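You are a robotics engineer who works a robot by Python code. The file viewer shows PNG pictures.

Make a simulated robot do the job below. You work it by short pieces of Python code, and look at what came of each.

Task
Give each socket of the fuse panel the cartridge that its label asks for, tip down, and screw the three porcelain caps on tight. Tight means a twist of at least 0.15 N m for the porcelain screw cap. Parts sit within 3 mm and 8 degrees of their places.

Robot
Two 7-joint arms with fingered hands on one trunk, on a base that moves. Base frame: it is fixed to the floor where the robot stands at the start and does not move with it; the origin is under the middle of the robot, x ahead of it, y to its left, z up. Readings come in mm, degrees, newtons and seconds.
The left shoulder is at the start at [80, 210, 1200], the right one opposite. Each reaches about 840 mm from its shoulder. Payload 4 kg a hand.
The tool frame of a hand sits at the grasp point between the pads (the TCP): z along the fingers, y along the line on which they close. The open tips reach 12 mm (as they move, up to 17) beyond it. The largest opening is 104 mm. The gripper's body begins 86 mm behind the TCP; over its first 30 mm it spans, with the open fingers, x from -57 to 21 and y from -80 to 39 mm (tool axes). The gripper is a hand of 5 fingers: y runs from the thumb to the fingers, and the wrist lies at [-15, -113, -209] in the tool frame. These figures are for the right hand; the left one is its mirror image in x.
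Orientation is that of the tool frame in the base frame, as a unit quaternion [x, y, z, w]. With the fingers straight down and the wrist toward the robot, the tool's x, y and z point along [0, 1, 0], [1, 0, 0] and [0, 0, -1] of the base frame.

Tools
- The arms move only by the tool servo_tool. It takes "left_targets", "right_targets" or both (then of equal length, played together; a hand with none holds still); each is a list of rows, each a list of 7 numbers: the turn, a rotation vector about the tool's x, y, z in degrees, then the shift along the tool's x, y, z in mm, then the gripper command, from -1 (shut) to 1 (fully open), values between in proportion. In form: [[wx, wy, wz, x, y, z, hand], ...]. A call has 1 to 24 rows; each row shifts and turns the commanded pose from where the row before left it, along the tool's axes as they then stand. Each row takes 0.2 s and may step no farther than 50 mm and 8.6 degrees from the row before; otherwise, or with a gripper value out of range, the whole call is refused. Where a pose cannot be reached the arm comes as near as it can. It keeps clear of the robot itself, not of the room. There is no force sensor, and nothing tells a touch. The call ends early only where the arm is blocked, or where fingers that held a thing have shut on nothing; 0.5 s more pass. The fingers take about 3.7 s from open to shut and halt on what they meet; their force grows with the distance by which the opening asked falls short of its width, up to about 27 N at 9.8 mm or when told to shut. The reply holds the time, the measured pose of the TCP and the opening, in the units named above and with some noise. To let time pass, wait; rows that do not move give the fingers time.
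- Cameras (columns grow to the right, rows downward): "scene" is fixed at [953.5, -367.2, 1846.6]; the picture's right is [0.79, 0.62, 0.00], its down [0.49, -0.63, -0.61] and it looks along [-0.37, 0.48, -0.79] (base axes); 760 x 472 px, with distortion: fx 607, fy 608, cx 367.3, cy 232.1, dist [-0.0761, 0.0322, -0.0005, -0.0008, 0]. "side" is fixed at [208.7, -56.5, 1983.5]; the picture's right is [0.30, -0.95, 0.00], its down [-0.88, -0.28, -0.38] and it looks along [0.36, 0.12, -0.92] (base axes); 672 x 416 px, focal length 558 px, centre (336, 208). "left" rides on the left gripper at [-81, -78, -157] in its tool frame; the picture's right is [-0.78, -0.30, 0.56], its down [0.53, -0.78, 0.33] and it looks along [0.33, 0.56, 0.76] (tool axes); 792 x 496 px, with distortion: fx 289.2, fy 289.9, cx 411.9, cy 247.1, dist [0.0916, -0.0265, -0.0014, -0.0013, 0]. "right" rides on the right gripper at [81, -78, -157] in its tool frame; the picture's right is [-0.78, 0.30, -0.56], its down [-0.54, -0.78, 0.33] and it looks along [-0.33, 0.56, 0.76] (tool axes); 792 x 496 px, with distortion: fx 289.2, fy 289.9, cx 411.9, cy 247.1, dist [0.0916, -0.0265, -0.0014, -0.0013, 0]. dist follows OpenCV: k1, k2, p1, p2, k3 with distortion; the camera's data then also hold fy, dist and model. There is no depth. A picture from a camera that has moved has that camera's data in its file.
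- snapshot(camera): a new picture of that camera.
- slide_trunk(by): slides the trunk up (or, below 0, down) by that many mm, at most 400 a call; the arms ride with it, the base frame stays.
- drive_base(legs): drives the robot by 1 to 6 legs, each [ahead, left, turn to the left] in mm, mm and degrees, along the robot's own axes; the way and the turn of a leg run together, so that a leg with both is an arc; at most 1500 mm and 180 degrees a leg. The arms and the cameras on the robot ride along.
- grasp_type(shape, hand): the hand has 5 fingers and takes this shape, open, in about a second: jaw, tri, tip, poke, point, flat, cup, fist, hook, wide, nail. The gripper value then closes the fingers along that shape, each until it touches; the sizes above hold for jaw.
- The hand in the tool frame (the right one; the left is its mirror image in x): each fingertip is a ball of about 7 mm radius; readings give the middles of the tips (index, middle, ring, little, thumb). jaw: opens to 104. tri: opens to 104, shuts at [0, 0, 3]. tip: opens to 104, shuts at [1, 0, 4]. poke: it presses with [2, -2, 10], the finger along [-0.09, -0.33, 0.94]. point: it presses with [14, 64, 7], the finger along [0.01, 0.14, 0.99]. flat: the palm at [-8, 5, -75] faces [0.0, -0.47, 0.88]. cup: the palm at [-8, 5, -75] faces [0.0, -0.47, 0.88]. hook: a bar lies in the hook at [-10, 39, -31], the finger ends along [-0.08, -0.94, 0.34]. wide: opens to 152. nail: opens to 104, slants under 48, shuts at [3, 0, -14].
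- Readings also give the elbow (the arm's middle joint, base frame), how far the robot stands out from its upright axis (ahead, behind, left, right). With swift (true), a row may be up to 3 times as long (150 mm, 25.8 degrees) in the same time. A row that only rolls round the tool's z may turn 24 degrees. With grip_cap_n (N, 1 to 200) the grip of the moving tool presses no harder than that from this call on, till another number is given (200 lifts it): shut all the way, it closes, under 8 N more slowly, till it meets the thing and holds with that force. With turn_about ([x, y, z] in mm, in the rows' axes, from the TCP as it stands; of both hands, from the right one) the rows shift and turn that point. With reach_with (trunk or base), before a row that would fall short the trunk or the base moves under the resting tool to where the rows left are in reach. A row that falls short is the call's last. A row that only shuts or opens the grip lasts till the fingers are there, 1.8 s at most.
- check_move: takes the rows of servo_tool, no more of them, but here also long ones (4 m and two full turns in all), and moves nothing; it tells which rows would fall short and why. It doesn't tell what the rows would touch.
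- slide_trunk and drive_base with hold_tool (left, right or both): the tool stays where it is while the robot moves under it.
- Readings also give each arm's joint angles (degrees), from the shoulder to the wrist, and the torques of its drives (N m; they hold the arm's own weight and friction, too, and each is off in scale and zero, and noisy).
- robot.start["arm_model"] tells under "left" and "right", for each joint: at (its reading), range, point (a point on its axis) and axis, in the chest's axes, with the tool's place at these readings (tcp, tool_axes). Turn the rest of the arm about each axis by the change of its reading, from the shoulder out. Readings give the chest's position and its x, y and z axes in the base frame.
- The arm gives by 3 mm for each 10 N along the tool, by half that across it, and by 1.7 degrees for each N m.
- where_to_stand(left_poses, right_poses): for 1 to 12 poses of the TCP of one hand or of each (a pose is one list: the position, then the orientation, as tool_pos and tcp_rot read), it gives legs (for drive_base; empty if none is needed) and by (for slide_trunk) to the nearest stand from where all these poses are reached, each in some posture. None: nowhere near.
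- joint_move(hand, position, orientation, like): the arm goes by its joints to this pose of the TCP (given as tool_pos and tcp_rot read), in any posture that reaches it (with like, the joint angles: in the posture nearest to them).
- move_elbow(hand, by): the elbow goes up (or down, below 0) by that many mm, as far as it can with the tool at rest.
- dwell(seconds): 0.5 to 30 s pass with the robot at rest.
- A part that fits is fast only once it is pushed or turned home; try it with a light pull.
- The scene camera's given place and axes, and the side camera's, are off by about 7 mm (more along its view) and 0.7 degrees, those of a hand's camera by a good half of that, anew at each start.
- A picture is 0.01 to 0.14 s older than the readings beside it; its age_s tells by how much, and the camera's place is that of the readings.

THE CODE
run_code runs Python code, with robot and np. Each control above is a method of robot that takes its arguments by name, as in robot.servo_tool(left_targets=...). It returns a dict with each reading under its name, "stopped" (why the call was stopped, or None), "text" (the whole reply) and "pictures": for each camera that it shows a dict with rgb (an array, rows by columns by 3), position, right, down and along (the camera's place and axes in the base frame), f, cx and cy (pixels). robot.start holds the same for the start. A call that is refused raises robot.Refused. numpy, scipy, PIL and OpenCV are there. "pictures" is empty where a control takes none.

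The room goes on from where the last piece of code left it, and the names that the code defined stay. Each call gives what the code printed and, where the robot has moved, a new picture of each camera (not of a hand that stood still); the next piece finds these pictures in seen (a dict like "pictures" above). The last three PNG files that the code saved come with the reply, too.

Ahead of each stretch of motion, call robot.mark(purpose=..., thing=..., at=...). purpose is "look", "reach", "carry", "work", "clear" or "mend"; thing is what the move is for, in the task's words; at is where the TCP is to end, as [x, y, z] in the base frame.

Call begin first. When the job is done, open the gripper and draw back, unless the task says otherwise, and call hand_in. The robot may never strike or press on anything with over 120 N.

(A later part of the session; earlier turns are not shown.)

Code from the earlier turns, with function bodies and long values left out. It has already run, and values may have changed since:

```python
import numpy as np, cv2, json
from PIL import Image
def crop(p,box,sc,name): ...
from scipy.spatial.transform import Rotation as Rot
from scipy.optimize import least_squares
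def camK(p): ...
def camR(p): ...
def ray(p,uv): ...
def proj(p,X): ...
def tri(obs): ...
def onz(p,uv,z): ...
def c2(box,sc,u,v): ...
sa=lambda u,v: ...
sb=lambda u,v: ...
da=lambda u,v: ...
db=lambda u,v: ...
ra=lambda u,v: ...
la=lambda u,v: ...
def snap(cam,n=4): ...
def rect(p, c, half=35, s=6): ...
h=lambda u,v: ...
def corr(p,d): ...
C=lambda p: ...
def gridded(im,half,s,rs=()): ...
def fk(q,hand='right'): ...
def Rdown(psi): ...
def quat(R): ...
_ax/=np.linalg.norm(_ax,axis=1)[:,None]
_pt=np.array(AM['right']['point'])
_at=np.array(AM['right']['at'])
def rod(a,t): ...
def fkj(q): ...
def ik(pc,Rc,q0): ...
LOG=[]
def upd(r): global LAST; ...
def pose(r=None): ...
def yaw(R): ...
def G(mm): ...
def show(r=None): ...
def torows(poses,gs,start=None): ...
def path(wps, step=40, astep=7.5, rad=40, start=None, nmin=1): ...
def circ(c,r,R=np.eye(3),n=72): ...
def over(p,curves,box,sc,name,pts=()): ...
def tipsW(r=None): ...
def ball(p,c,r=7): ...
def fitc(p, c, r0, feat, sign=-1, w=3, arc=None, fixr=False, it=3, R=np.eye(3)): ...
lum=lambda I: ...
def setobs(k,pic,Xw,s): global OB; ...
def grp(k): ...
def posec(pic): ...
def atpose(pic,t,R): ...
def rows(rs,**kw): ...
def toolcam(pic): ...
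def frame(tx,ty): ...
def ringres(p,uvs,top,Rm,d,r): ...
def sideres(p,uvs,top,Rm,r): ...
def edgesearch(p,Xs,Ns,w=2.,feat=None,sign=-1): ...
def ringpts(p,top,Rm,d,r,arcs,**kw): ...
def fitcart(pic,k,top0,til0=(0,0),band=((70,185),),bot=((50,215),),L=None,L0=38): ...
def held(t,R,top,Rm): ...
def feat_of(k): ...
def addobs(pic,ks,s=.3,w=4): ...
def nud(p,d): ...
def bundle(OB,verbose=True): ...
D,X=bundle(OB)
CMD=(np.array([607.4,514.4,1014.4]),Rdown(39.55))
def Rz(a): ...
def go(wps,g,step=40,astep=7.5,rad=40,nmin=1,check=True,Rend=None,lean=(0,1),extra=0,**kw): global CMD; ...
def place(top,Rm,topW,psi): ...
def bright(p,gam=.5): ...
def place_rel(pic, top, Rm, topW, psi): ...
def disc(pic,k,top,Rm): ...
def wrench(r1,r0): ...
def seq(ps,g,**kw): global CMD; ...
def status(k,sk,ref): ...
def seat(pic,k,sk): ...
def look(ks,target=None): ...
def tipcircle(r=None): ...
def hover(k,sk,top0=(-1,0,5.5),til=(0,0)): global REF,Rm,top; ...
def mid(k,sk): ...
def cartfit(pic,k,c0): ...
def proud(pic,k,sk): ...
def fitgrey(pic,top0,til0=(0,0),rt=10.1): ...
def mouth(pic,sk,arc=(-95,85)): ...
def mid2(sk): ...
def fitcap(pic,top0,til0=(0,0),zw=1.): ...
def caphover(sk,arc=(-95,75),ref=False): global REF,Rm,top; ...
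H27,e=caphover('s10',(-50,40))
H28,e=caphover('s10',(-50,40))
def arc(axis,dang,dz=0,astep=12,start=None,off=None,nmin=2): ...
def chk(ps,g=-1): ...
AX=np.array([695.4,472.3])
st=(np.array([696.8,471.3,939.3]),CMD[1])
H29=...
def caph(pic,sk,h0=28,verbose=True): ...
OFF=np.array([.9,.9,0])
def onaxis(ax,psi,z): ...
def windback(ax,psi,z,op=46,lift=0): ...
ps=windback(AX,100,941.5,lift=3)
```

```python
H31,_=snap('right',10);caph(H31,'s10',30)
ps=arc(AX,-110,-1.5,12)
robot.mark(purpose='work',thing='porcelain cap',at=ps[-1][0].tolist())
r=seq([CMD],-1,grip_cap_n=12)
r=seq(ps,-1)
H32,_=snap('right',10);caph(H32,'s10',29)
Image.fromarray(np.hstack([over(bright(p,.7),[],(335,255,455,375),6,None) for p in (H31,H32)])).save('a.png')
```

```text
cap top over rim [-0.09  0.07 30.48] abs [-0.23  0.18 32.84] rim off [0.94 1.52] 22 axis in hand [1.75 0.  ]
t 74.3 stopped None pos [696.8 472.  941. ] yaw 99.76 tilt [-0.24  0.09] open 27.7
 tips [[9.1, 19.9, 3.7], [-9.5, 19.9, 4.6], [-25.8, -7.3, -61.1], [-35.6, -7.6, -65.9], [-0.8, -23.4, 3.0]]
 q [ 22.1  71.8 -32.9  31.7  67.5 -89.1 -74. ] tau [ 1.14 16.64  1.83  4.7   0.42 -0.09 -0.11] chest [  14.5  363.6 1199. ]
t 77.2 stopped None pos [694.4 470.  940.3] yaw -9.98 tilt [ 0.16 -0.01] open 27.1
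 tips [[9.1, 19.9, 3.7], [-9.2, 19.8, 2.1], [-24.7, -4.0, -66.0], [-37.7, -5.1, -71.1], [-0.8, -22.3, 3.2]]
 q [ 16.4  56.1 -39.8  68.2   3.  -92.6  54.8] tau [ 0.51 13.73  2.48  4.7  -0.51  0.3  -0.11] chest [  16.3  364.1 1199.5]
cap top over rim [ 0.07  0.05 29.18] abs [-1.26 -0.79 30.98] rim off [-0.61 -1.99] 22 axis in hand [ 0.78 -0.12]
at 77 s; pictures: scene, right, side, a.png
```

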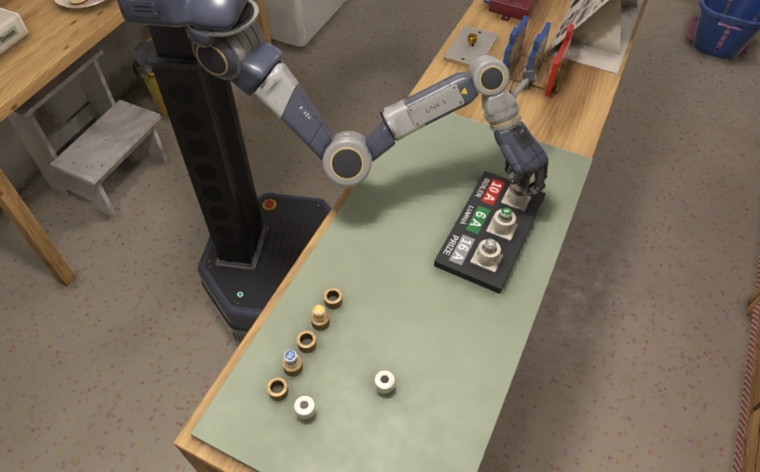

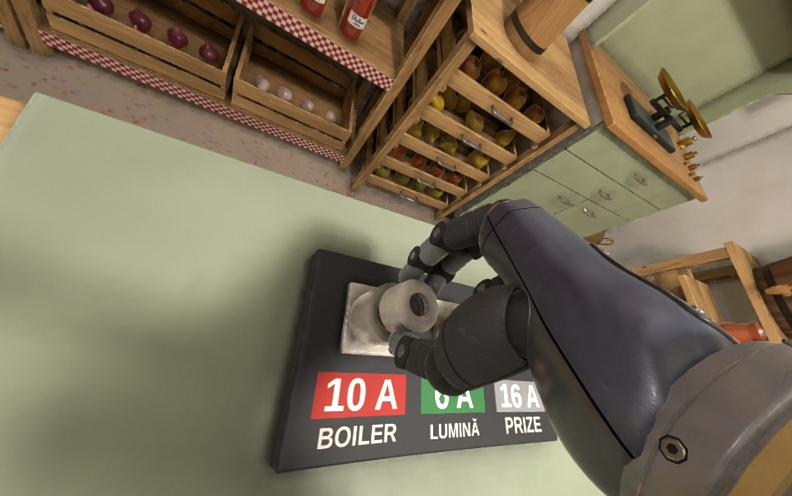

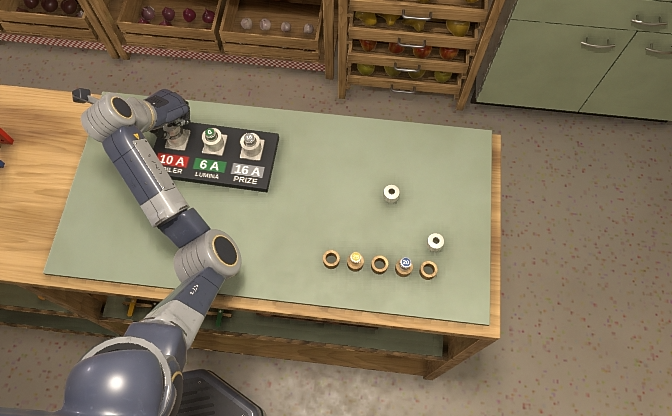

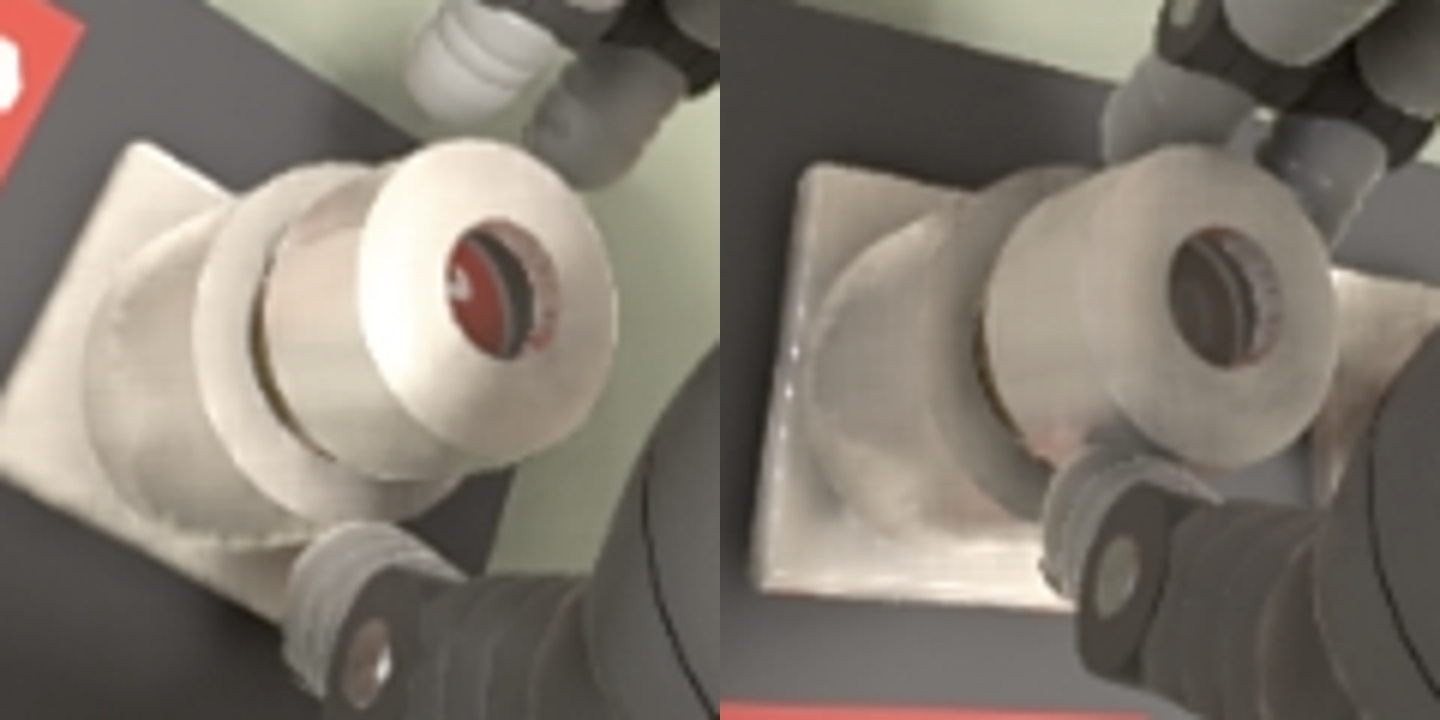

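```python
ps=arc(AX,-38,-.3,10)
robot.mark(purpose='work',thing='porcelain cap',at=ps[-1][0].tolist())
if chk(ps): r=seq(ps,-1)
def gfeat(q):
    R=np.eye(3);t=np.zeros(3);P=[];Ax=[];Rs=[]
    for i in range(7):
        P.append((R@_pt[i]+t)/1000);Ax.append(R@_ax[i]);Ri=rod(_ax[i],np.radians(q[i]-_at[i]))
        t=R@(_pt[i]-Ri@_pt[i])+t;R=R@Ri;Rs.append(R)
    Y=np.zeros((7,35));g=np.array([0,0,9.81])
    for i in range(7):
        u=np.cross(g,Ax[i])
        for j in range(i,7): Y[i,4*j]=u@(P[j]-P[i]);Y[i,4*j+1:4*j+4]=u@Rs[j]*.1
        Y[i,28+i]=.2
    return Y
SG=np.array([.3,.4,.25,.25,.07,.06,.05])
def isfree(l):
    t=l['time'];return l['right_opening']>34 or (t<61 and t not in (7.2,18.2,19.6,20.3,28.9,43.6,57.1))
def fitg():
    global GP
    L=[l for l in LOG if isfree(l)]
    A=np.vstack([gfeat(l['right_joint angles'])/SG[:,None] for l in L]);b=np.concatenate([np.array(l['right_joint torques'])/SG for l in L])
    GP=np.linalg.solve(A.T@A+np.eye(35)*.3,A.T@b);print(len(L),'rms',((A@GP-b).reshape(-1,7)*SG).std(0))
fitg()
def W6(l):
    q=np.array(l['right_joint angles']);_,_,J,_,_=fkj(q);J=J.copy();J[:3]/=1000
    dt=np.array(l['right_joint torques'])-gfeat(q)@GP;A=J.T/SG[:,None]
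    H=np.linalg.inv(A.T@A+np.diag(1/np.array([10,10,10,.06,.06,2.])**2));w=H@A.T@(-dt/SG);Rch=np.array(l['chest axes']).T
    return np.r_[Rch@w[:3],Rch@w[3:]],np.sqrt(H[5,5])
for l in LOG[-10:]: w,s_=W6(l);print(l['time'],w,round(s_,3))
H33,_=snap('right',10);caph(H33,'s10',29)
```

```text
6 every row is in reach
t 78.7 stopped None pos [694.3 469.6 941.1] yaw -48.16 tilt [-0.09 -0.4 ] open 26.6
 tips [[9.1, 19.9, 3.7], [-9.0, 18.4, 4.1], [-24.7, -4.0, -66.0], [-37.7, -5.1, -71.1], [-0.8, -22.3, 3.2]]
 q [   3.5   65.7  -35.6   45.8   -5.5 -106.4   87.9] tau [-1.23 14.43  1.43  4.58 -0.19 -0.4  -0.08] chest [  15.1  363.6 1197.8]
24 rms [0.24 0.32 0.2  0.25 0.06 0.05 0.04]
59.7 [ 0.14  0.16 -0.8   0.01  0.01  0.03] 0.066
61.5 [ 0.47  0.12 -0.33 -0.01 -0.   -0.  ] 0.066
63.1 [ 0.27  0.19  8.41 -0.01 -0.02 -0.06] 0.066
64.1 [3.69 1.37 6.17 0.06 0.03 0.03] 0.066
66.8 [-0.16 -1.19  3.18 -0.01  0.01 -0.  ] 0.068
69.2 [ 0.12 -1.96  4.01  0.02  0.01  0.03] 0.067
72.6 [ 0.3   0.12 -0.   -0.    0.    0.12] 0.065
74.3 [ 0.14  2.42 -0.4   0.01 -0.   -0.09] 0.065
77.2 [ 0.29  0.52  0.66 -0.03 -0.03 -0.08] 0.065
78.7 [ 2.65 -0.91  0.92  0.01  0.    0.06] 0.067
cap top over rim [ 0.39 -0.04 28.3 ] abs [-1.95  0.21 31.19] rim off [-2.57 -1.95] 22 axis in hand [ 0.75 -0.74]
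at 79 s; pictures: scene, right, side
```

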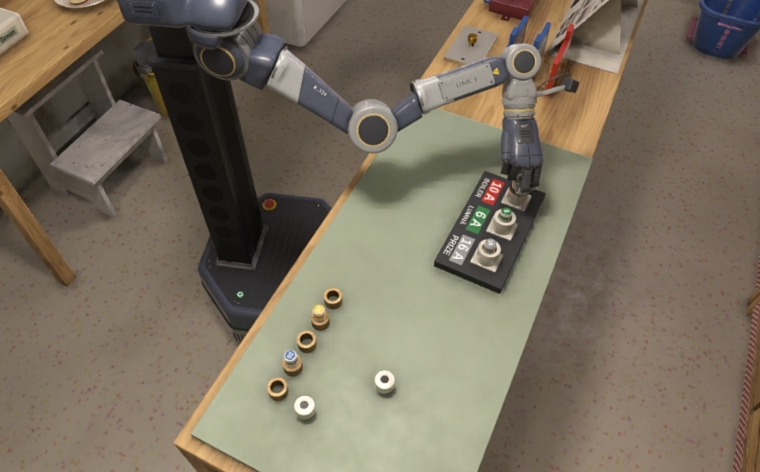

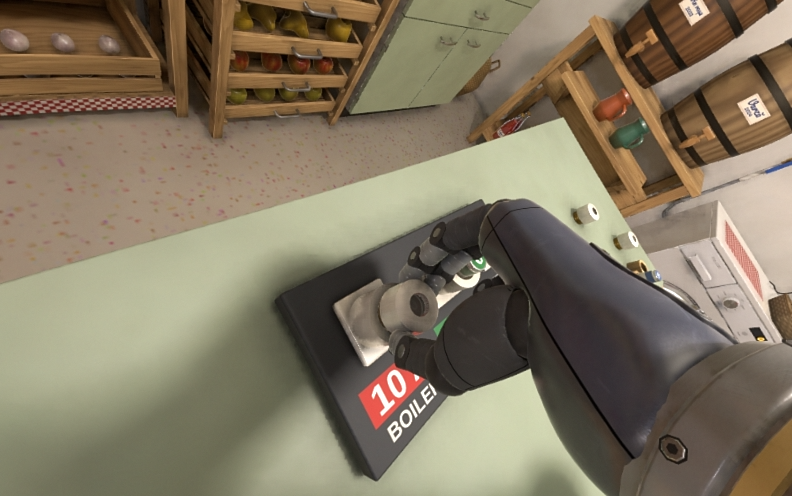

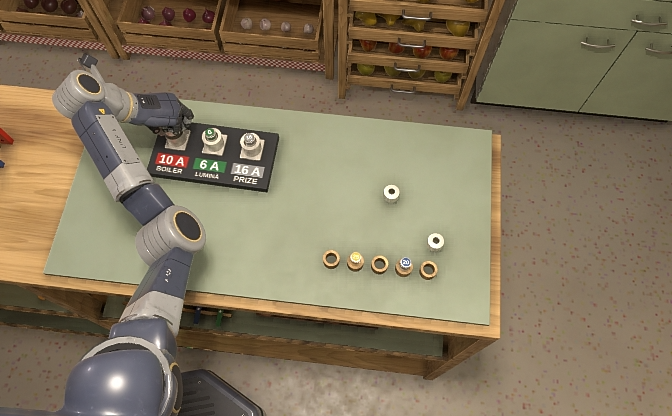

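```python
TURN=293
def turn(ax,angs,astep=12,lim=.17):
    global TURN
    for a in angs:
        ps=arc(ax,-a,-a/360*3.2,astep)
        robot.mark(purpose='work',thing='porcelain cap',at=ps[-1][0].tolist())
        if not chk(ps): return None
        r=seq(ps,-1);TURN+=a;w,_=W6(r);print('TURN',TURN,'wrench',w)
        if w[5]>lim or r['stopped'] or np.abs(w[:3]).max()>15: return True
    return False
ps=windback(AX,100,940.5)
if chk(ps):
    r=seq(ps,G(46));H34,_=snap('right',10);caph(H34,'s10',29)
    robot.mark(purpose='work',thing='porcelain cap',at=CMD[0].tolist())
    r=seq([CMD],-1,grip_cap_n=12)
    turn(AX,[75,73])
    H35,_=snap('right',10);caph(H35,'s10',28)
    Image.fromarray(np.hstack([over(bright(p,.7),[],(335,255,455,375),6,None) for p in (H34,H35)])).save('a.png')
```

```text
13 every row is in reach
t 82.6 stopped None pos [696.5 471.5 941.5] yaw 100.21 tilt [-0.11 -0.01] open 45.5
 tips [[8.7, 29.7, 5.2], [-7.8, 29.7, 3.7], [-24.5, -6.5, -55.2], [-36.0, -7.4, -62.7], [0.0, -30.5, 3.3]]
 q [ 22.3  72.1 -34.4  31.3  68.8 -88.9 -74.5] tau [-0.37 16.31  2.54  4.61  0.86  0.07 -0.12] chest [  15.8  363.7 1200.2]
cap top over rim [ 0.01 -0.01 29.29] abs [ 0.33 -0.25 29.69] rim off [0.49 0.  ] 22 axis in hand [ 2.55 -0.17]
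t 84.1 stopped None pos [696.3 471.6 941.1] yaw 100.10 tilt [ 0.01 -0.11] open 25.6
 tips [[9.3, 19.9, 4.1], [-9.2, 20.1, 3.4], [-25.0, -6.7, -60.4], [-36.3, -6.6, -65.0], [0.2, -22.0, 3.2]]
 q [ 22.3  72.  -34.4  31.5  68.7 -88.8 -74.2] tau [ 1.06 16.29  1.37  4.89  0.35 -0.01 -0.09] chest [  15.7  364.  1200.2]
8 every row is in reach
t 86.0 stopped None pos [695.1 471.3 940.6] yaw 25.16 tilt [-0.07  0.32] open 26.2
 tips [[9.7, 20.9, 3.8], [-9.3, 19.7, 2.9], [-24.5, -4.3, -66.1], [-37.2, -6.1, -70.7], [-1.5, -20.9, 3.3]]
 q [ 27.2  54.3 -41.8  73.3  24.2 -79.1  19.2] tau [ 0.62 14.57  3.46  4.67 -0.7   0.44 -0.14] chest [  15.5  364.  1200. ]
TURN 368 wrench [ 0.22  2.37 -1.08  0.04 -0.   -0.  ]
8 every row is in reach
t 88.1 stopped None pos [692.7 471.9 940.5] yaw -48.42 tilt [-0.13 -0.3 ] open 26.0
 tips [[9.0, 19.5, 3.9], [-8.0, 18.6, 3.7], [-24.5, -4.3, -66.1], [-37.2, -6.1, -70.7], [0.9, -20.9, 3.0]]
 q [   3.6   65.7  -36.    45.7   -4.9 -106.5   88.5] tau [-0.55 15.03  1.19  4.45 -0.39 -0.13 -0.08] chest [  15.5  364.1 1199.9]
TURN 441 wrench [ 1.   -0.61  0.99  0.01 -0.   -0.01]
cap top over rim [ 0.29 -0.03 26.19] abs [-0.42  0.05 28.21] rim off [-0.88 -1.44] 21 axis in hand [ 0.86 -0.26]
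at 88 s; pictures: scene, side, a.png
```

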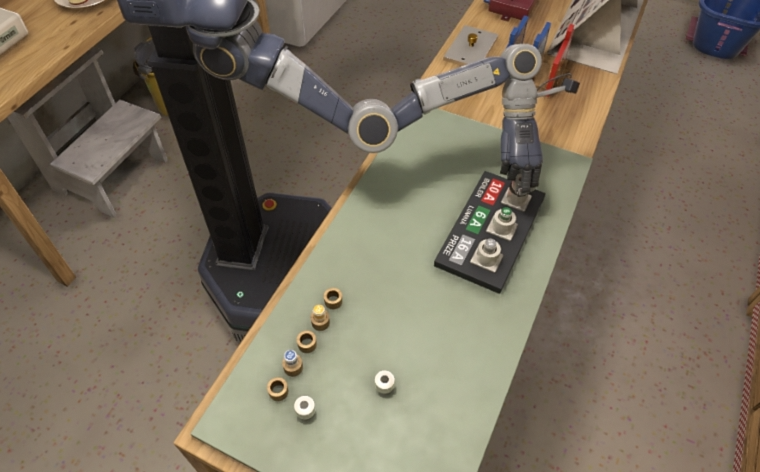

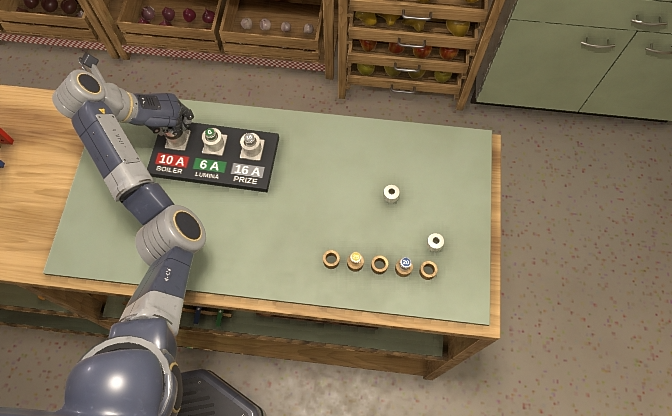

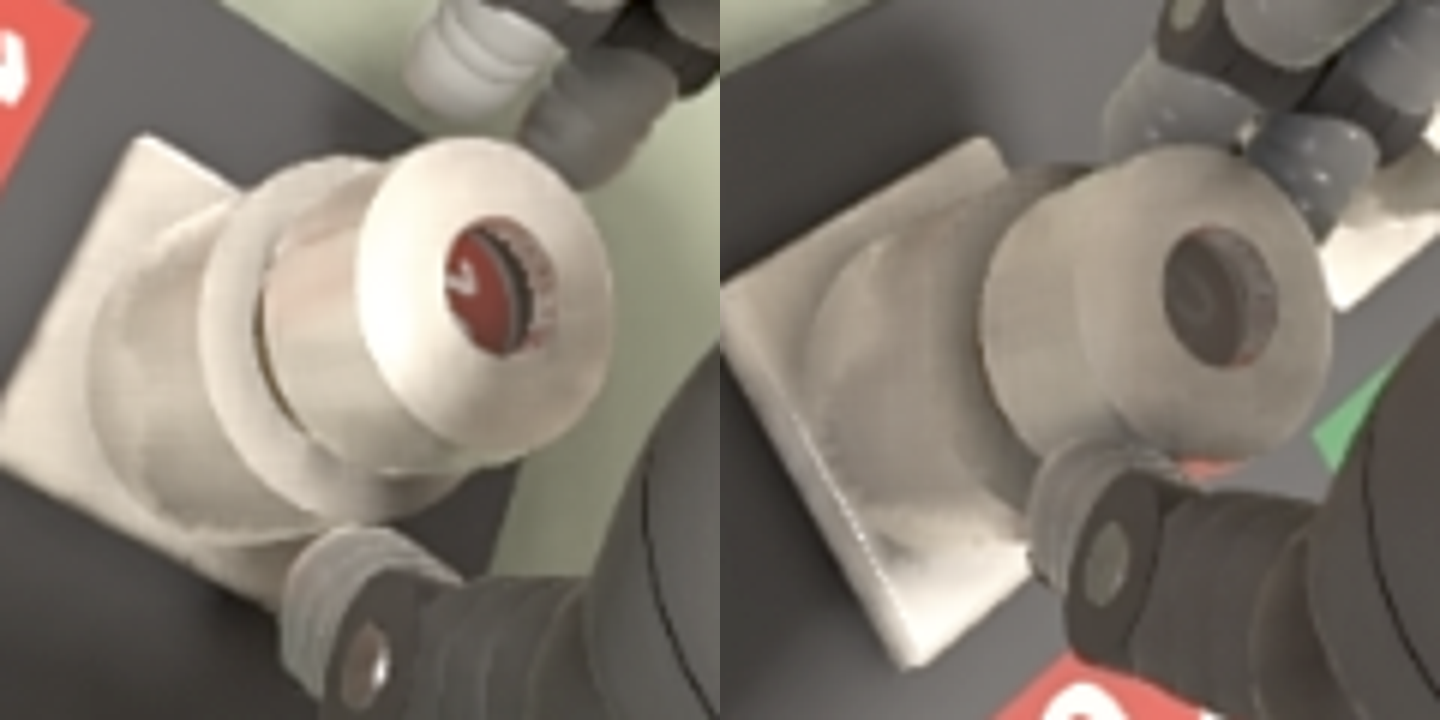

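```python
def stroke(ax,sk,angs=(75,73),F=12,psi=100):
    z=X[sk][2]+31.4-TURN/360*3-6.7
    ps=windback(ax,psi,z)
    if not chk(ps): return None
    r=seq(ps,G(46));Ha,_=snap('right',8);caph(Ha,sk,31-TURN/120)
    robot.mark(purpose='work',thing='porcelain cap',at=CMD[0].tolist())
    r=seq([CMD],-1,grip_cap_n=F)
    out=turn(ax,angs)
    Hb,_=snap('right',8);caph(Hb,sk,31-TURN/120)
    Image.fromarray(np.hstack([over(bright(p,.7),[],(335,255,455,375),6,None) for p in (Ha,Hb)])).save('a.png')
    return out
print(stroke(AX,'s10'))
```

```text
13 every row is in reach
t 91.9 stopped None pos [695.6 472.1 940. ] yaw 99.87 tilt [-0.33 -0.14] open 45.6
 tips [[8.7, 30.3, 4.5], [-8.5, 30.2, 4.0], [-24.9, -7.2, -55.5], [-36.0, -7.1, -61.8], [-0.2, -31.0, 3.2]]
 q [ 22.7  71.9 -35.6  32.   69.8 -88.5 -73.7] tau [-0.06 16.95  2.59  4.54  0.92  0.11 -0.12] chest [  16.   363.9 1198.4]
cap top over rim [ 0.05 -0.04 27.39] abs [-0.49  0.39 27.17] rim off [-0.64  0.3 ] 22 axis in hand [ 1.21 -1.36]
t 93.6 stopped None pos [695.4 472.6 939.6] yaw 99.64 tilt [-0.23 -0.02] open 25.8
 tips [[9.0, 19.0, 4.3], [-8.9, 20.3, 3.6], [-24.6, -8.1, -61.1], [-36.0, -7.8, -66.5], [-0.2, -22.2, 3.3]]
 q [ 22.7  71.7 -35.6  32.2  69.7 -88.4 -73.5] tau [ 1.35 16.14  1.72  4.46  0.23 -0.13 -0.06] chest [  15.9  364.3 1198.4]
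8 every row is in reach
t 95.6 stopped None pos [694.9 470.7 938. ] yaw 24.81 tilt [-0.03  0.16] open 25.1
 tips [[9.0, 19.0, 4.3], [-8.2, 19.5, 4.6], [-24.8, -4.3, -64.7], [-36.6, -5.0, -71.7], [1.6, -20.9, 3.4]]
 q [ 27.9  54.8 -43.5  73.3  25.  -78.8  20.4] tau [ 0.64 13.42  2.88  4.25 -0.36 -0.2  -0.12] chest [  16.3  364.3 1198.6]
TURN 516 wrench [ 2.81  3.12  0.17  0.03 -0.01  0.04]
8 every row is in reach
t 97.5 stopped None pos [693.7 471.  938. ] yaw -48.53 tilt [ 0.15 -0.07] open 24.8
 tips [[9.0, 19.0, 4.3], [-8.2, 19.5, 4.6], [-24.8, -4.3, -64.7], [-36.6, -5.0, -71.7], [-0.1, -21.7, 2.6]]
 q [   4.3   65.8  -37.6   46.2   -3.4 -106.5   89.3] tau [-0.1  15.05  1.6   4.16 -0.6  -1.16 -0.18] chest [  16.9  364.7 1198.9]
TURN 589 wrench [ 4.29  2.2  -1.01  0.01 -0.01  0.05]
cap top over rim [ 0.2  -0.02 26.05] abs [ 0.44 -0.05 28.47] rim off [ 0.04 -1.84] 21 axis in hand [ 0.7  -0.96]
False
at 97 s; pictures: scene, side, a.png
```

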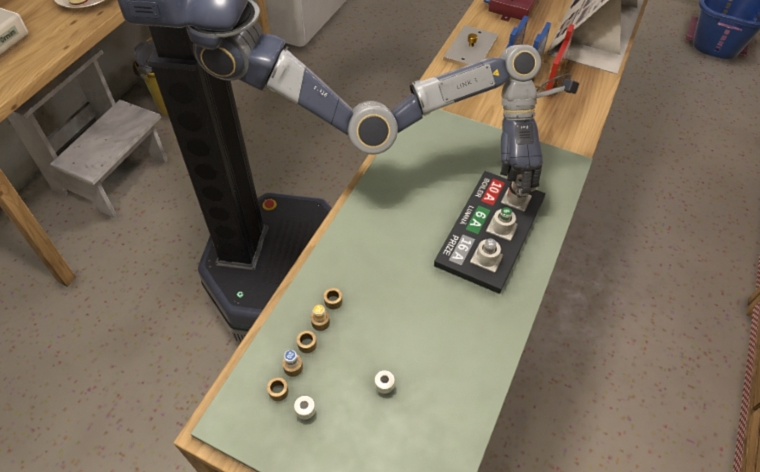

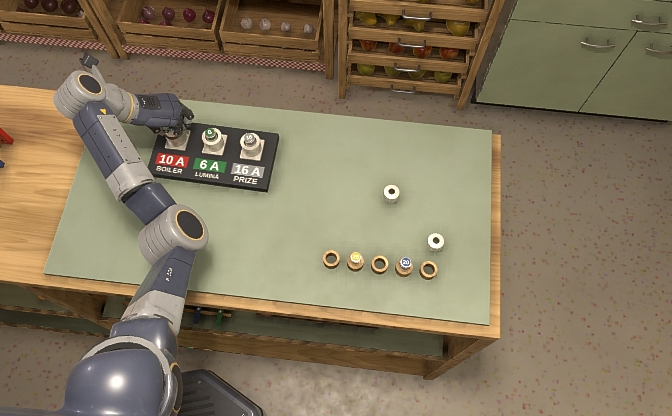

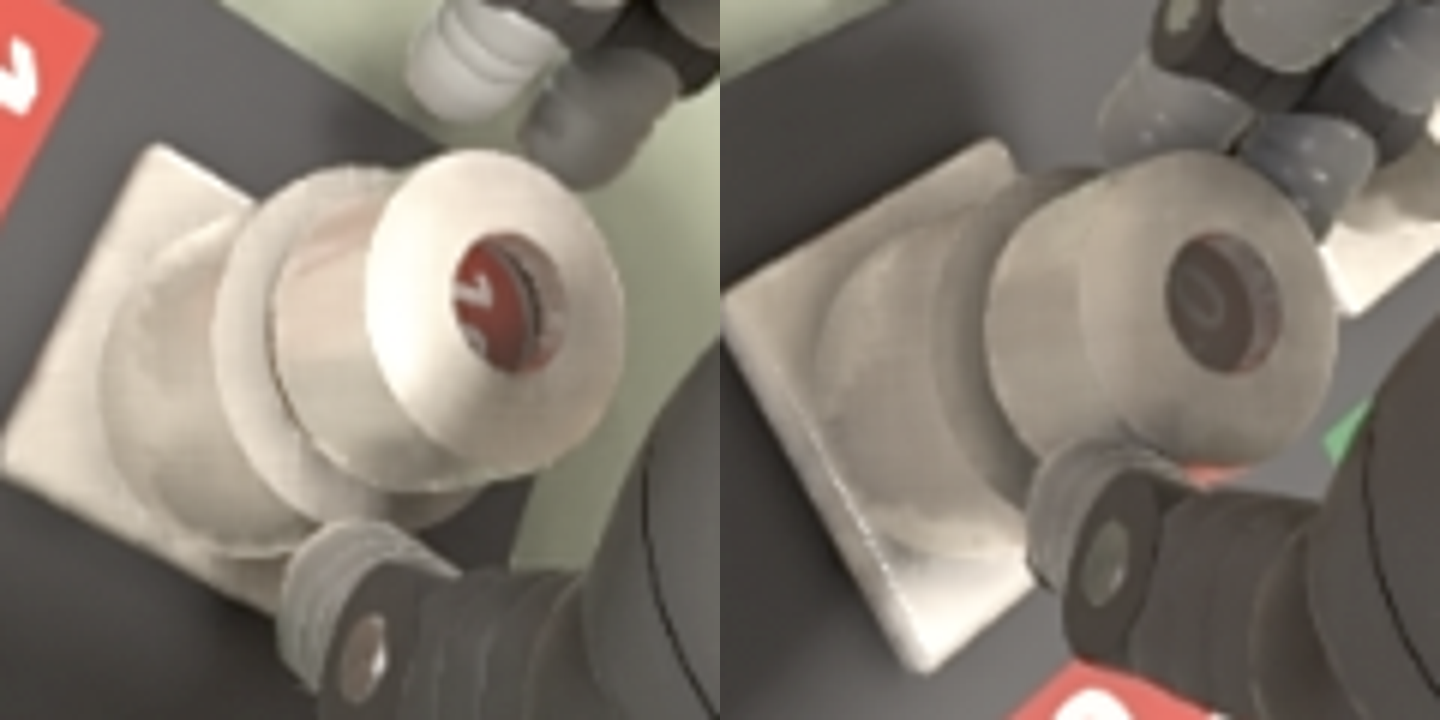

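```python
AX=AX+[1.0,.8]
ps=windback(AX,100,X['s10'][2]+26-6.5)
if chk(ps):
    r=seq(ps,G(46));H36,_=snap('right',10);caph(H36,'s10',26);print(W6(r))
    Image.fromarray(np.hstack([over(bright(p,.7),[],(335,255,455,375),6,None) for p in (H34,H36)])).save('a.png')
```

```text
13 every row is in reach
t 101.5 stopped None pos [696.2 471.2 938.2] yaw 100.10 tilt [0. 0.] open 45.7
 tips [[9.2, 29.8, 3.6], [-8.7, 29.7, 3.9], [-24.0, -9.1, -55.9], [-35.2, -7.5, -62.4], [0.2, -30.9, 2.6]]
 q [ 22.8  72.1 -36.1  31.3  70.4 -88.1 -74.5] tau [ 0.17 16.55  2.    5.15  0.73  0.25  0.02] chest [  16.6  362.9 1199. ]
cap top over rim [ 0.01 -0.01 25.92] abs [-0.06  0.05 27.1 ] rim off [0.47 0.77] 22 axis in hand [1.91 0.41]
(array([ 0.01,  0.23, -0.27,  0.03,  0.01,  0.06]), np.float64(0.06539025819633432))
at 101 s; pictures: scene, right, side, a.png
```

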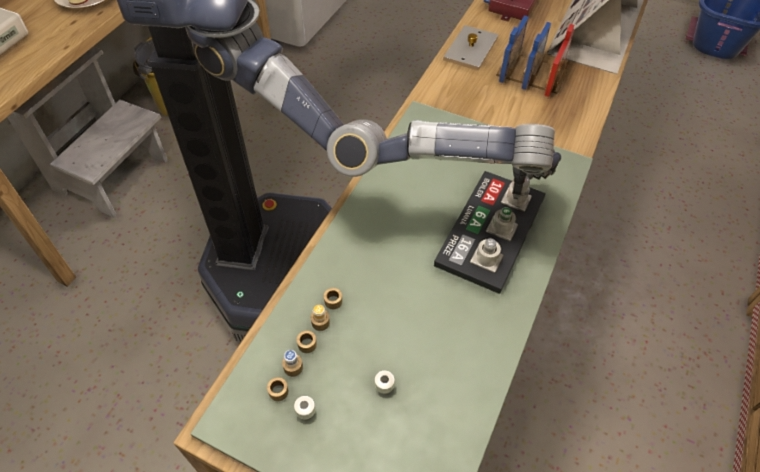

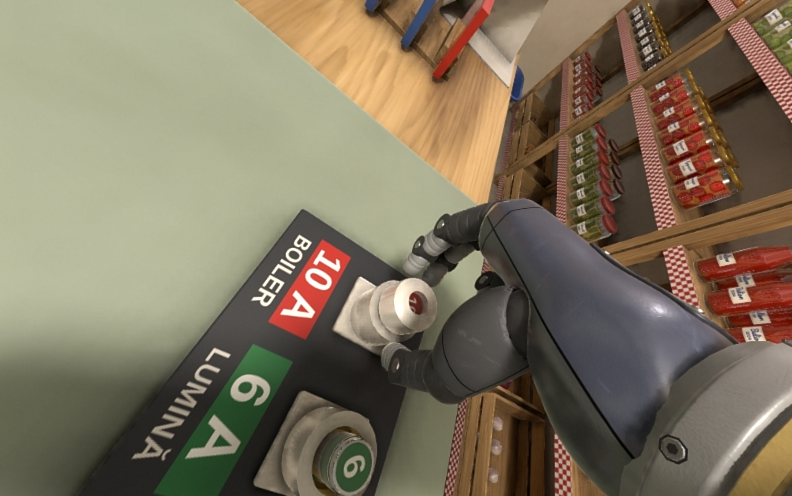

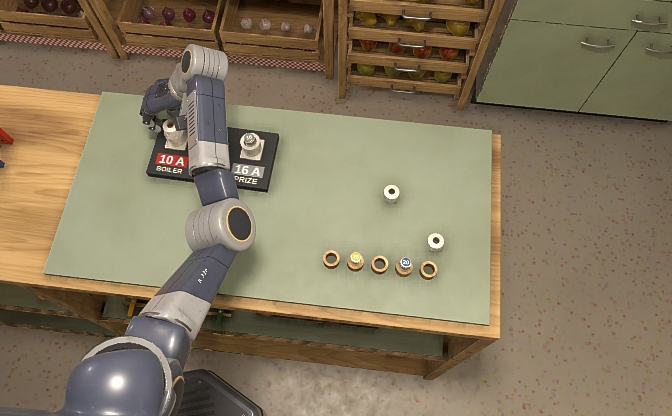

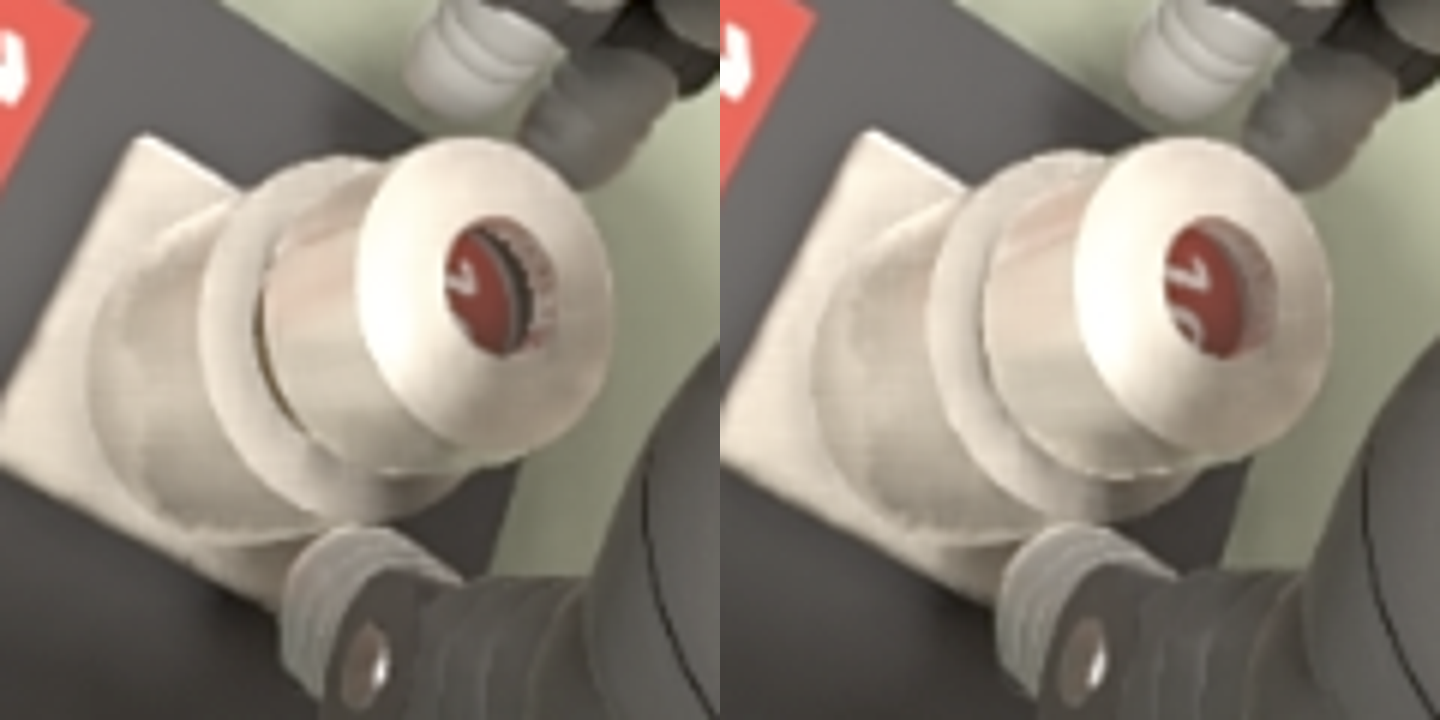

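```python
def turn(ax,angs,astep=12,lim=.17):
    global TURN
    for a in angs:
        ps=arc(ax,-a,-a/100,astep)
        robot.mark(purpose='work',thing='porcelain cap',at=ps[-1][0].tolist())
        if not chk(ps): return None
        r=seq(ps,-1);TURN+=a;w,_=W6(r);print('TURN',TURN,'wrench',w)
        if w[5]>lim or r['stopped'] or np.abs(w[:3]).max()>15: return True
    return False
robot.mark(purpose='work',thing='porcelain cap',at=CMD[0].tolist())
r=seq([CMD],-1,grip_cap_n=12)
res=turn(AX,[75,73]);print(res)
H37,_=snap('right',8);caph(H37,'s10',25)
if res is False:
    ps=windback(AX,100,X['s10'][2]+24.4-6.5)
    if chk(ps):
        r=seq(ps,G(46));H37,_=snap('right',10);caph(H37,'s10',25)
Image.fromarray(np.hstack([over(bright(p,.7),[],(335,255,455,375),6,None) for p in (H36,H37)])).save('a.png')
```

```text
t 103.2 stopped None pos [696.5 471.  939. ] yaw 99.87 tilt [0. 0.] open 25.8
 tips [[8.8, 21.9, 3.3], [-8.3, 19.3, 3.7], [-25.4, -7.1, -61.2], [-36.0, -7.0, -67.0], [0.6, -21.0, 2.7]]
 q [ 22.8  72.  -36.1  31.5  70.4 -88.  -74.3] tau [ 1.53 17.07  1.98  4.83  0.43  0.08 -0.17] chest [  15.4  363.8 1198.2]
8 every row is in reach
t 105.2 stopped None pos [695.5 469.5 937.2] yaw 24.91 tilt [0.06 0.1 ] open 25.0
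 tips [[8.9, 19.8, 4.1], [-8.3, 19.3, 3.7], [-26.0, -4.7, -66.1], [-37.0, -6.4, -70.7], [0.5, -22.2, 3.3]]
 q [ 28.3  55.  -44.5  73.   25.4 -78.2  20.7] tau [-0.72 14.39  3.08  4.92  0.15  0.75  0.02] chest [  16.6  363.1 1200. ]
TURN 664 wrench [ 1.24 -0.88 -0.63 -0.01 -0.04  0.  ]
8 every row is in reach
t 107.3 stopped None pos [694.5 471.5 936.5] yaw -48.06 tilt [-0.17 -0.19] open 25.4
 tips [[8.9, 19.8, 4.1], [-9.5, 18.7, 3.6], [-26.0, -4.7, -66.1], [-37.0, -6.4, -70.7], [0.3, -20.8, 2.4]]
 q [   4.4   66.   -38.5   45.6   -2.6 -106.    89.3] tau [-1.49 16.97  0.98  5.49 -0.37  0.24 -0.13] chest [  16.4  363.4 1199.9]
TURN 737 wrench [ 1.14 -2.38 -1.78  0.01 -0.   -0.13]
False
cap top over rim [ 0.19 -0.02 24.1 ] abs [-1.37  0.15 26.43] rim off [-1.75 -1.6 ] 22 axis in hand [ 0.72 -0.19]
13 every row is in reach
t 111.3 stopped None pos [696.4 469.8 938.6] yaw 99.76 tilt [-0.34 -0.03] open 45.7
 tips [[9.1, 30.5, 4.1], [-10.0, 30.2, 4.2], [-25.1, -7.0, -55.1], [-36.2, -8.6, -61.7], [0.0, -31.4, 3.1]]
 q [ 23.1  71.9 -37.   31.8  71.3 -87.8 -74. ] tau [ 0.34 16.29  2.    5.26  0.73  0.26 -0.03] chest [  16.4  363.2 1199.7]
cap top over rim [-0.    0.   24.44] abs [ 0.13 -0.1  25.12] rim off [0.45 0.3 ] 22 axis in hand [ 1.66 -0.32]
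at 111 s; pictures: scene, side, a.png
```

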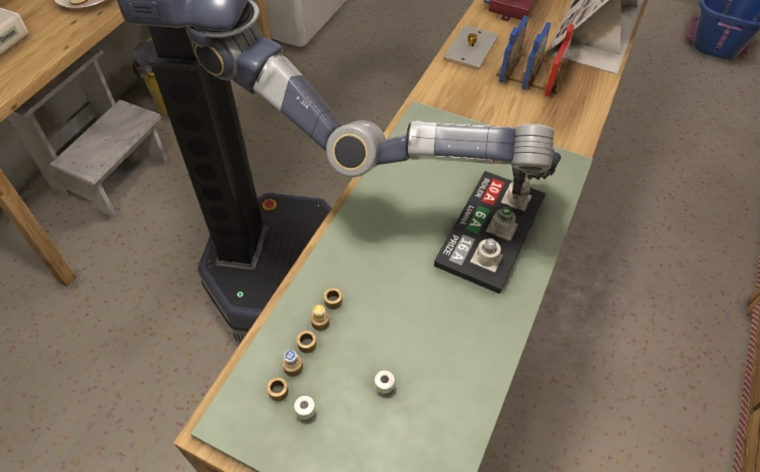

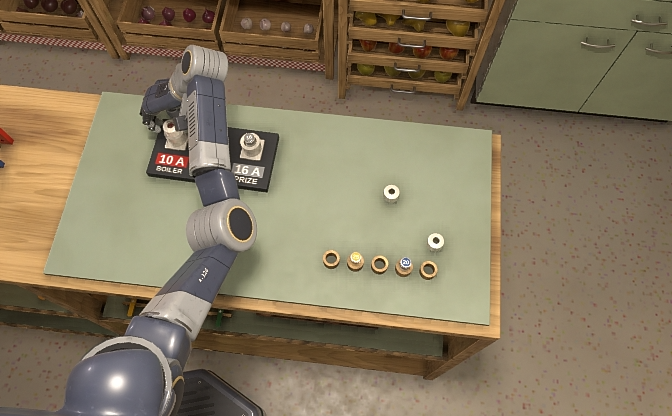

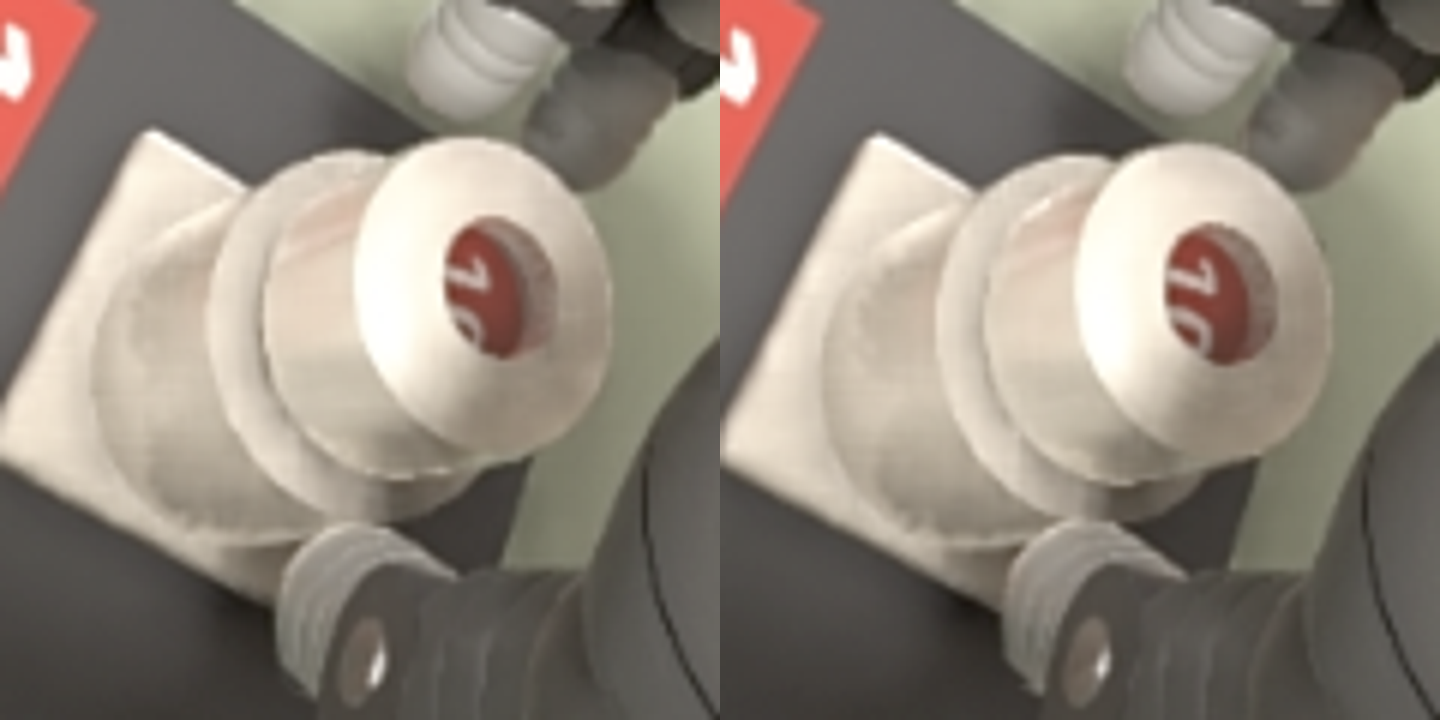

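```python
robot.mark(purpose='work',thing='porcelain cap',at=CMD[0].tolist())
r=seq([CMD],-1,grip_cap_n=14)
res=turn(AX,[60,45,43]);print(res)
H38,_=snap('right',8);caph(H38,'s10',23)
Image.fromarray(np.hstack([over(bright(p,.7),[],(335,255,455,375),6,None) for p in (H37,H38)])).save('a.png')
```

```text
t 112.8 stopped None pos [695.9 472.1 938.3] yaw 99.64 tilt [-0.34 -0.03] open 26.9
 tips [[8.9, 20.0, 4.8], [-8.5, 18.7, 4.9], [-25.7, -6.8, -58.9], [-36.0, -7.6, -65.7], [0.6, -21.6, 2.7]]
 q [ 23.   71.9 -37.   31.7  71.2 -87.7 -73.8] tau [ 1.5  16.25  2.33  4.61  0.45  0.1  -0.15] chest [  15.8  363.9 1199.2]
7 every row is in reach
t 114.7 stopped None pos [695.  470.5 937.1] yaw 39.84 tilt [0.15 0.06] open 25.9
 tips [[8.4, 19.8, 3.4], [-10.2, 19.4, 3.9], [-24.8, -4.6, -65.5], [-37.0, -4.9, -71.0], [0.4, -20.6, 2.9]]
 q [ 31.4  56.3 -45.2  70.7  37.5 -74.5   3.3] tau [ 0.26 14.14  3.23  4.79 -0.11  0.5  -0.04] chest [  16.2  363.8 1199.4]
TURN 797 wrench [ 1.05  1.25 -0.47  0.03 -0.    0.03]
6 every row is in reach
t 116.4 stopped None pos [693.2 471.5 936.2] yaw -5.43 tilt [-0.08 -0.08] open 25.9
 tips [[8.4, 19.8, 3.4], [-10.2, 19.4, 3.9], [-25.1, -4.3, -64.8], [-37.0, -4.9, -71.0], [-0.4, -21.0, 3.5]]
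 q [ 20.5  57.1 -46.   69.8   9.1 -90.1  53.7] tau [-0.24 13.92  2.92  4.83 -0.41 -0.11 -0.12] chest [  15.2  363.8 1200.1]
TURN 842 wrench [ 3.07  1.21 -1.13  0.   -0.02  0.  ]
6 every row is in reach
t 118.0 stopped None pos [692.8 471.8 936.4] yaw -48.42 tilt [ 0.01 -0.36] open 26.0
 tips [[8.4, 19.8, 3.4], [-10.2, 19.4, 3.9], [-25.1, -4.3, -64.8], [-37.0, -4.9, -71.0], [-1.2, -21.2, 1.6]]
 q [   4.3   66.2  -39.1   45.2   -2.1 -106.1   89.9] tau [-1.37 16.35  1.57  5.02 -0.46 -0.09 -0.08] chest [  15.   363.6 1200.1]
TURN 885 wrench [ 1.69 -1.5  -1.46  0.01 -0.   -0.01]
False
cap top over rim [ 0.57 -0.06 27.63] abs [-0.24  0.03 26.65] rim off [-0.72  0.83] 18 axis in hand [-1.48  1.22]
at 118 s; pictures: scene, right, side, a.png
```

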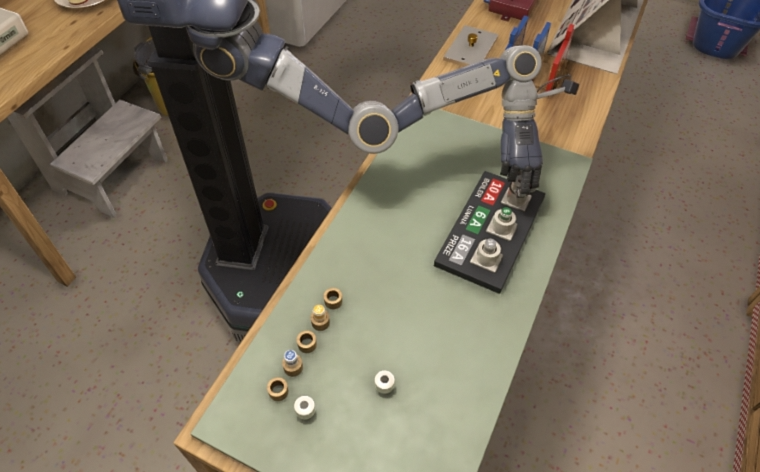

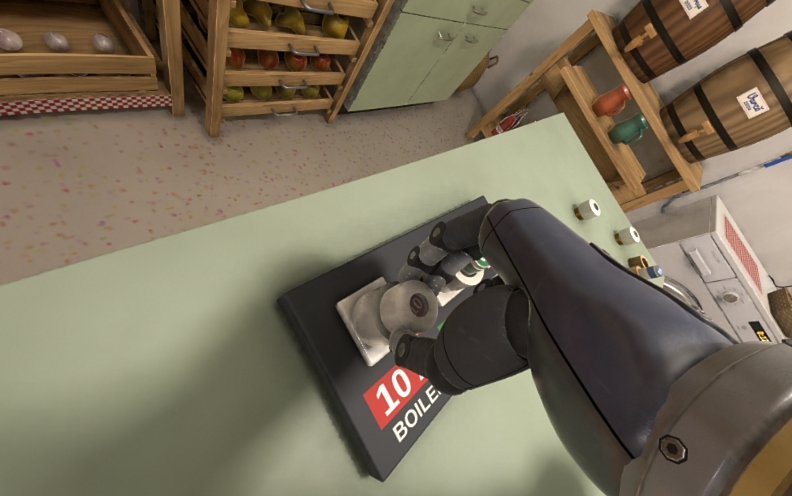

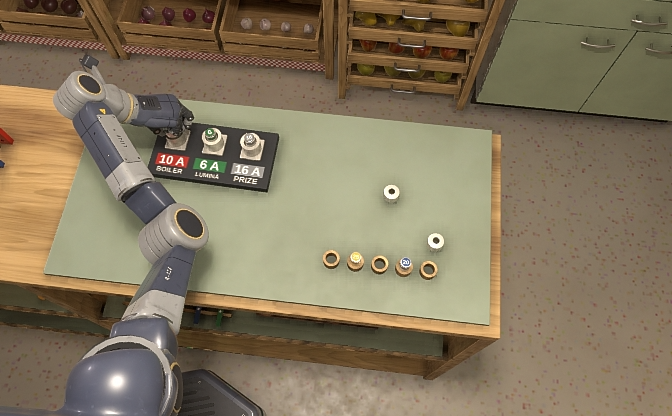

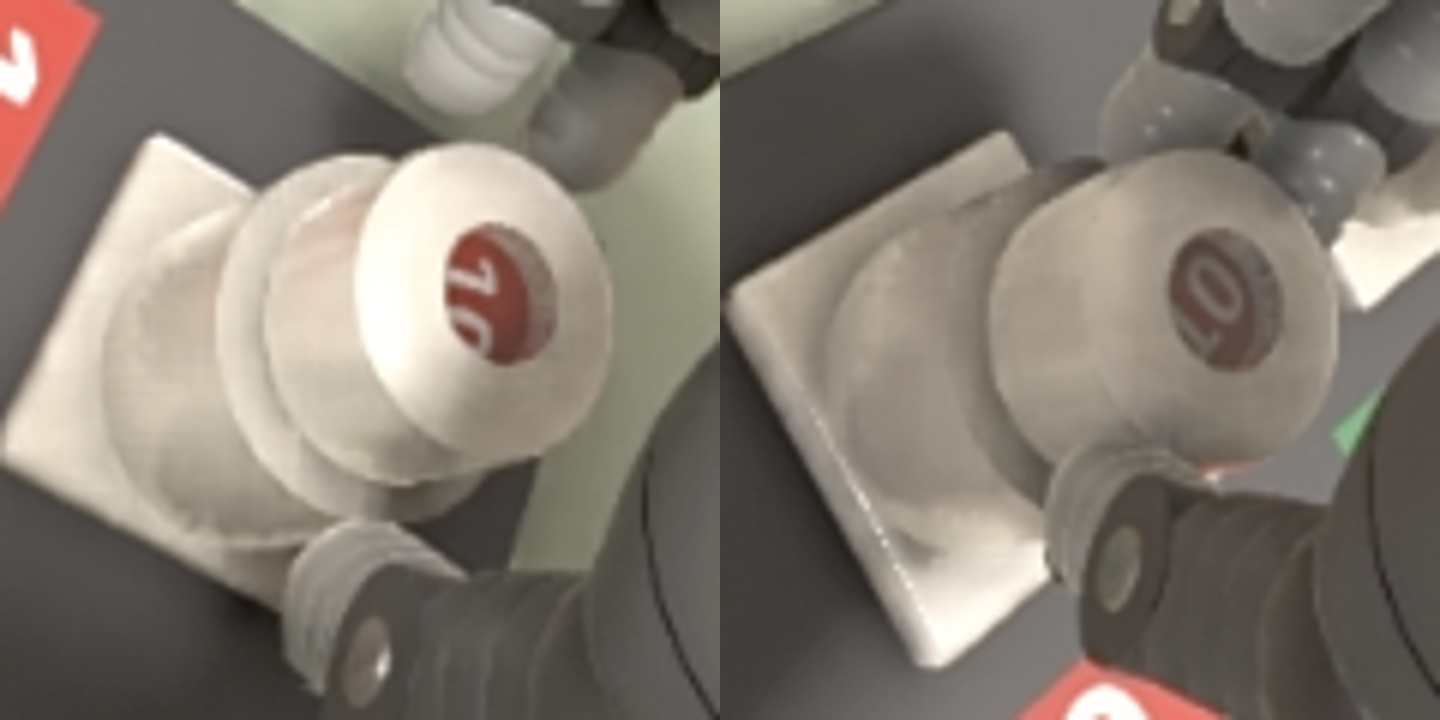

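```python
AX=AX+[.4,0]
ps=windback(AX,100,X['s10'][2]+22.9-7)
if chk(ps):
    r=seq(ps,G(46));H39,_=snap('right',10);caph(H39,'s10',23)
    robot.mark(purpose='work',thing='porcelain cap',at=CMD[0].tolist())
    r=seq([CMD],-1,grip_cap_n=14)
    res=turn(AX,[45,35,35,33]);print(res)
    H40,_=snap('right',8);caph(H40,'s10',22)
    Image.fromarray(np.hstack([over(bright(p,.7),[],(335,255,455,375),6,None) for p in (H39,H40)])).save('a.png')
```

```text
13 every row is in reach
t 122.1 stopped None pos [696.8 471.1 937.3] yaw 99.87 tilt [-0.22 -0.13] open 45.9
 tips [[8.8, 29.3, 3.5], [-9.3, 29.8, 4.3], [-24.8, -6.9, -55.5], [-36.3, -8.0, -62.0], [0.1, -29.8, 2.5]]
 q [ 23.1  71.9 -37.7  31.7  71.5 -87.5 -73.9] tau [-0.31 16.86  2.64  5.01  0.79  0.28 -0.13] chest [  15.1  363.7 1200.7]
cap top over rim [ 0.02 -0.02 23.  ] abs [-0.17  0.13 24.89] rim off [0.68 1.26] 22 axis in hand [ 1.56 -0.62]
t 123.7 stopped None pos [696.7 471.6 937.2] yaw 99.76 tilt [-0.22 -0.13] open 24.0
 tips [[8.6, 20.1, 4.9], [-8.2, 20.1, 4.6], [-24.5, -8.0, -61.1], [-35.7, -8.0, -66.5], [-0.1, -21.2, 3.1]]
 q [ 23.1  71.9 -37.7  31.8  71.5 -87.4 -73.8] tau [ 0.54 16.53  2.41  4.75  0.46  0.07 -0.07] chest [  15.1  364.  1200.7]
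6 every row is in reach
t 125.4 stopped None pos [695.3 471.4 935.4] yaw 54.83 tilt [-0.26  0.32] open 24.5
 tips [[8.7, 20.1, 3.9], [-9.7, 19.7, 3.8], [-24.5, -3.8, -66.1], [-37.7, -6.6, -69.5], [-3.2, -21.1, 3.0]]
 q [ 32.3  58.8 -44.7  64.9  50.1 -73.6 -16. ] tau [ 1.23 14.03  3.91  3.75 -0.32  0.31 -0.05] chest [  14.6  364.  1200.4]
TURN 930 wrench [ 0.09  3.01  0.51  0.01 -0.02  0.1 ]
5 every row is in reach
t 126.9 stopped None pos [693.4 472.3 935.8] yaw 20.20 tilt [0. 0.] open 23.8
 tips [[10.2, 18.9, 3.6], [-9.7, 19.7, 3.8], [-24.5, -3.8, -66.1], [-37.7, -6.6, -69.5], [-3.2, -21.1, 3.0]]
 q [ 27.9  55.3 -46.4  73.4  22.8 -79.3  27.2] tau [ 0.91 12.98  3.45  4.74 -0.38  0.2   0.19] chest [  15.3  364.1 1200.3]
TURN 965 wrench [ 1.81  1.43 -0.36 -0.02 -0.01  0.33]
True
cap top over rim [-0.   -0.01 22.7 ] abs [-0.29 -0.53 23.72] rim off [ 0.4  -0.89] 22 axis in hand [ 1.29 -1.89]
at 127 s; pictures: scene, right, side, a.png
```

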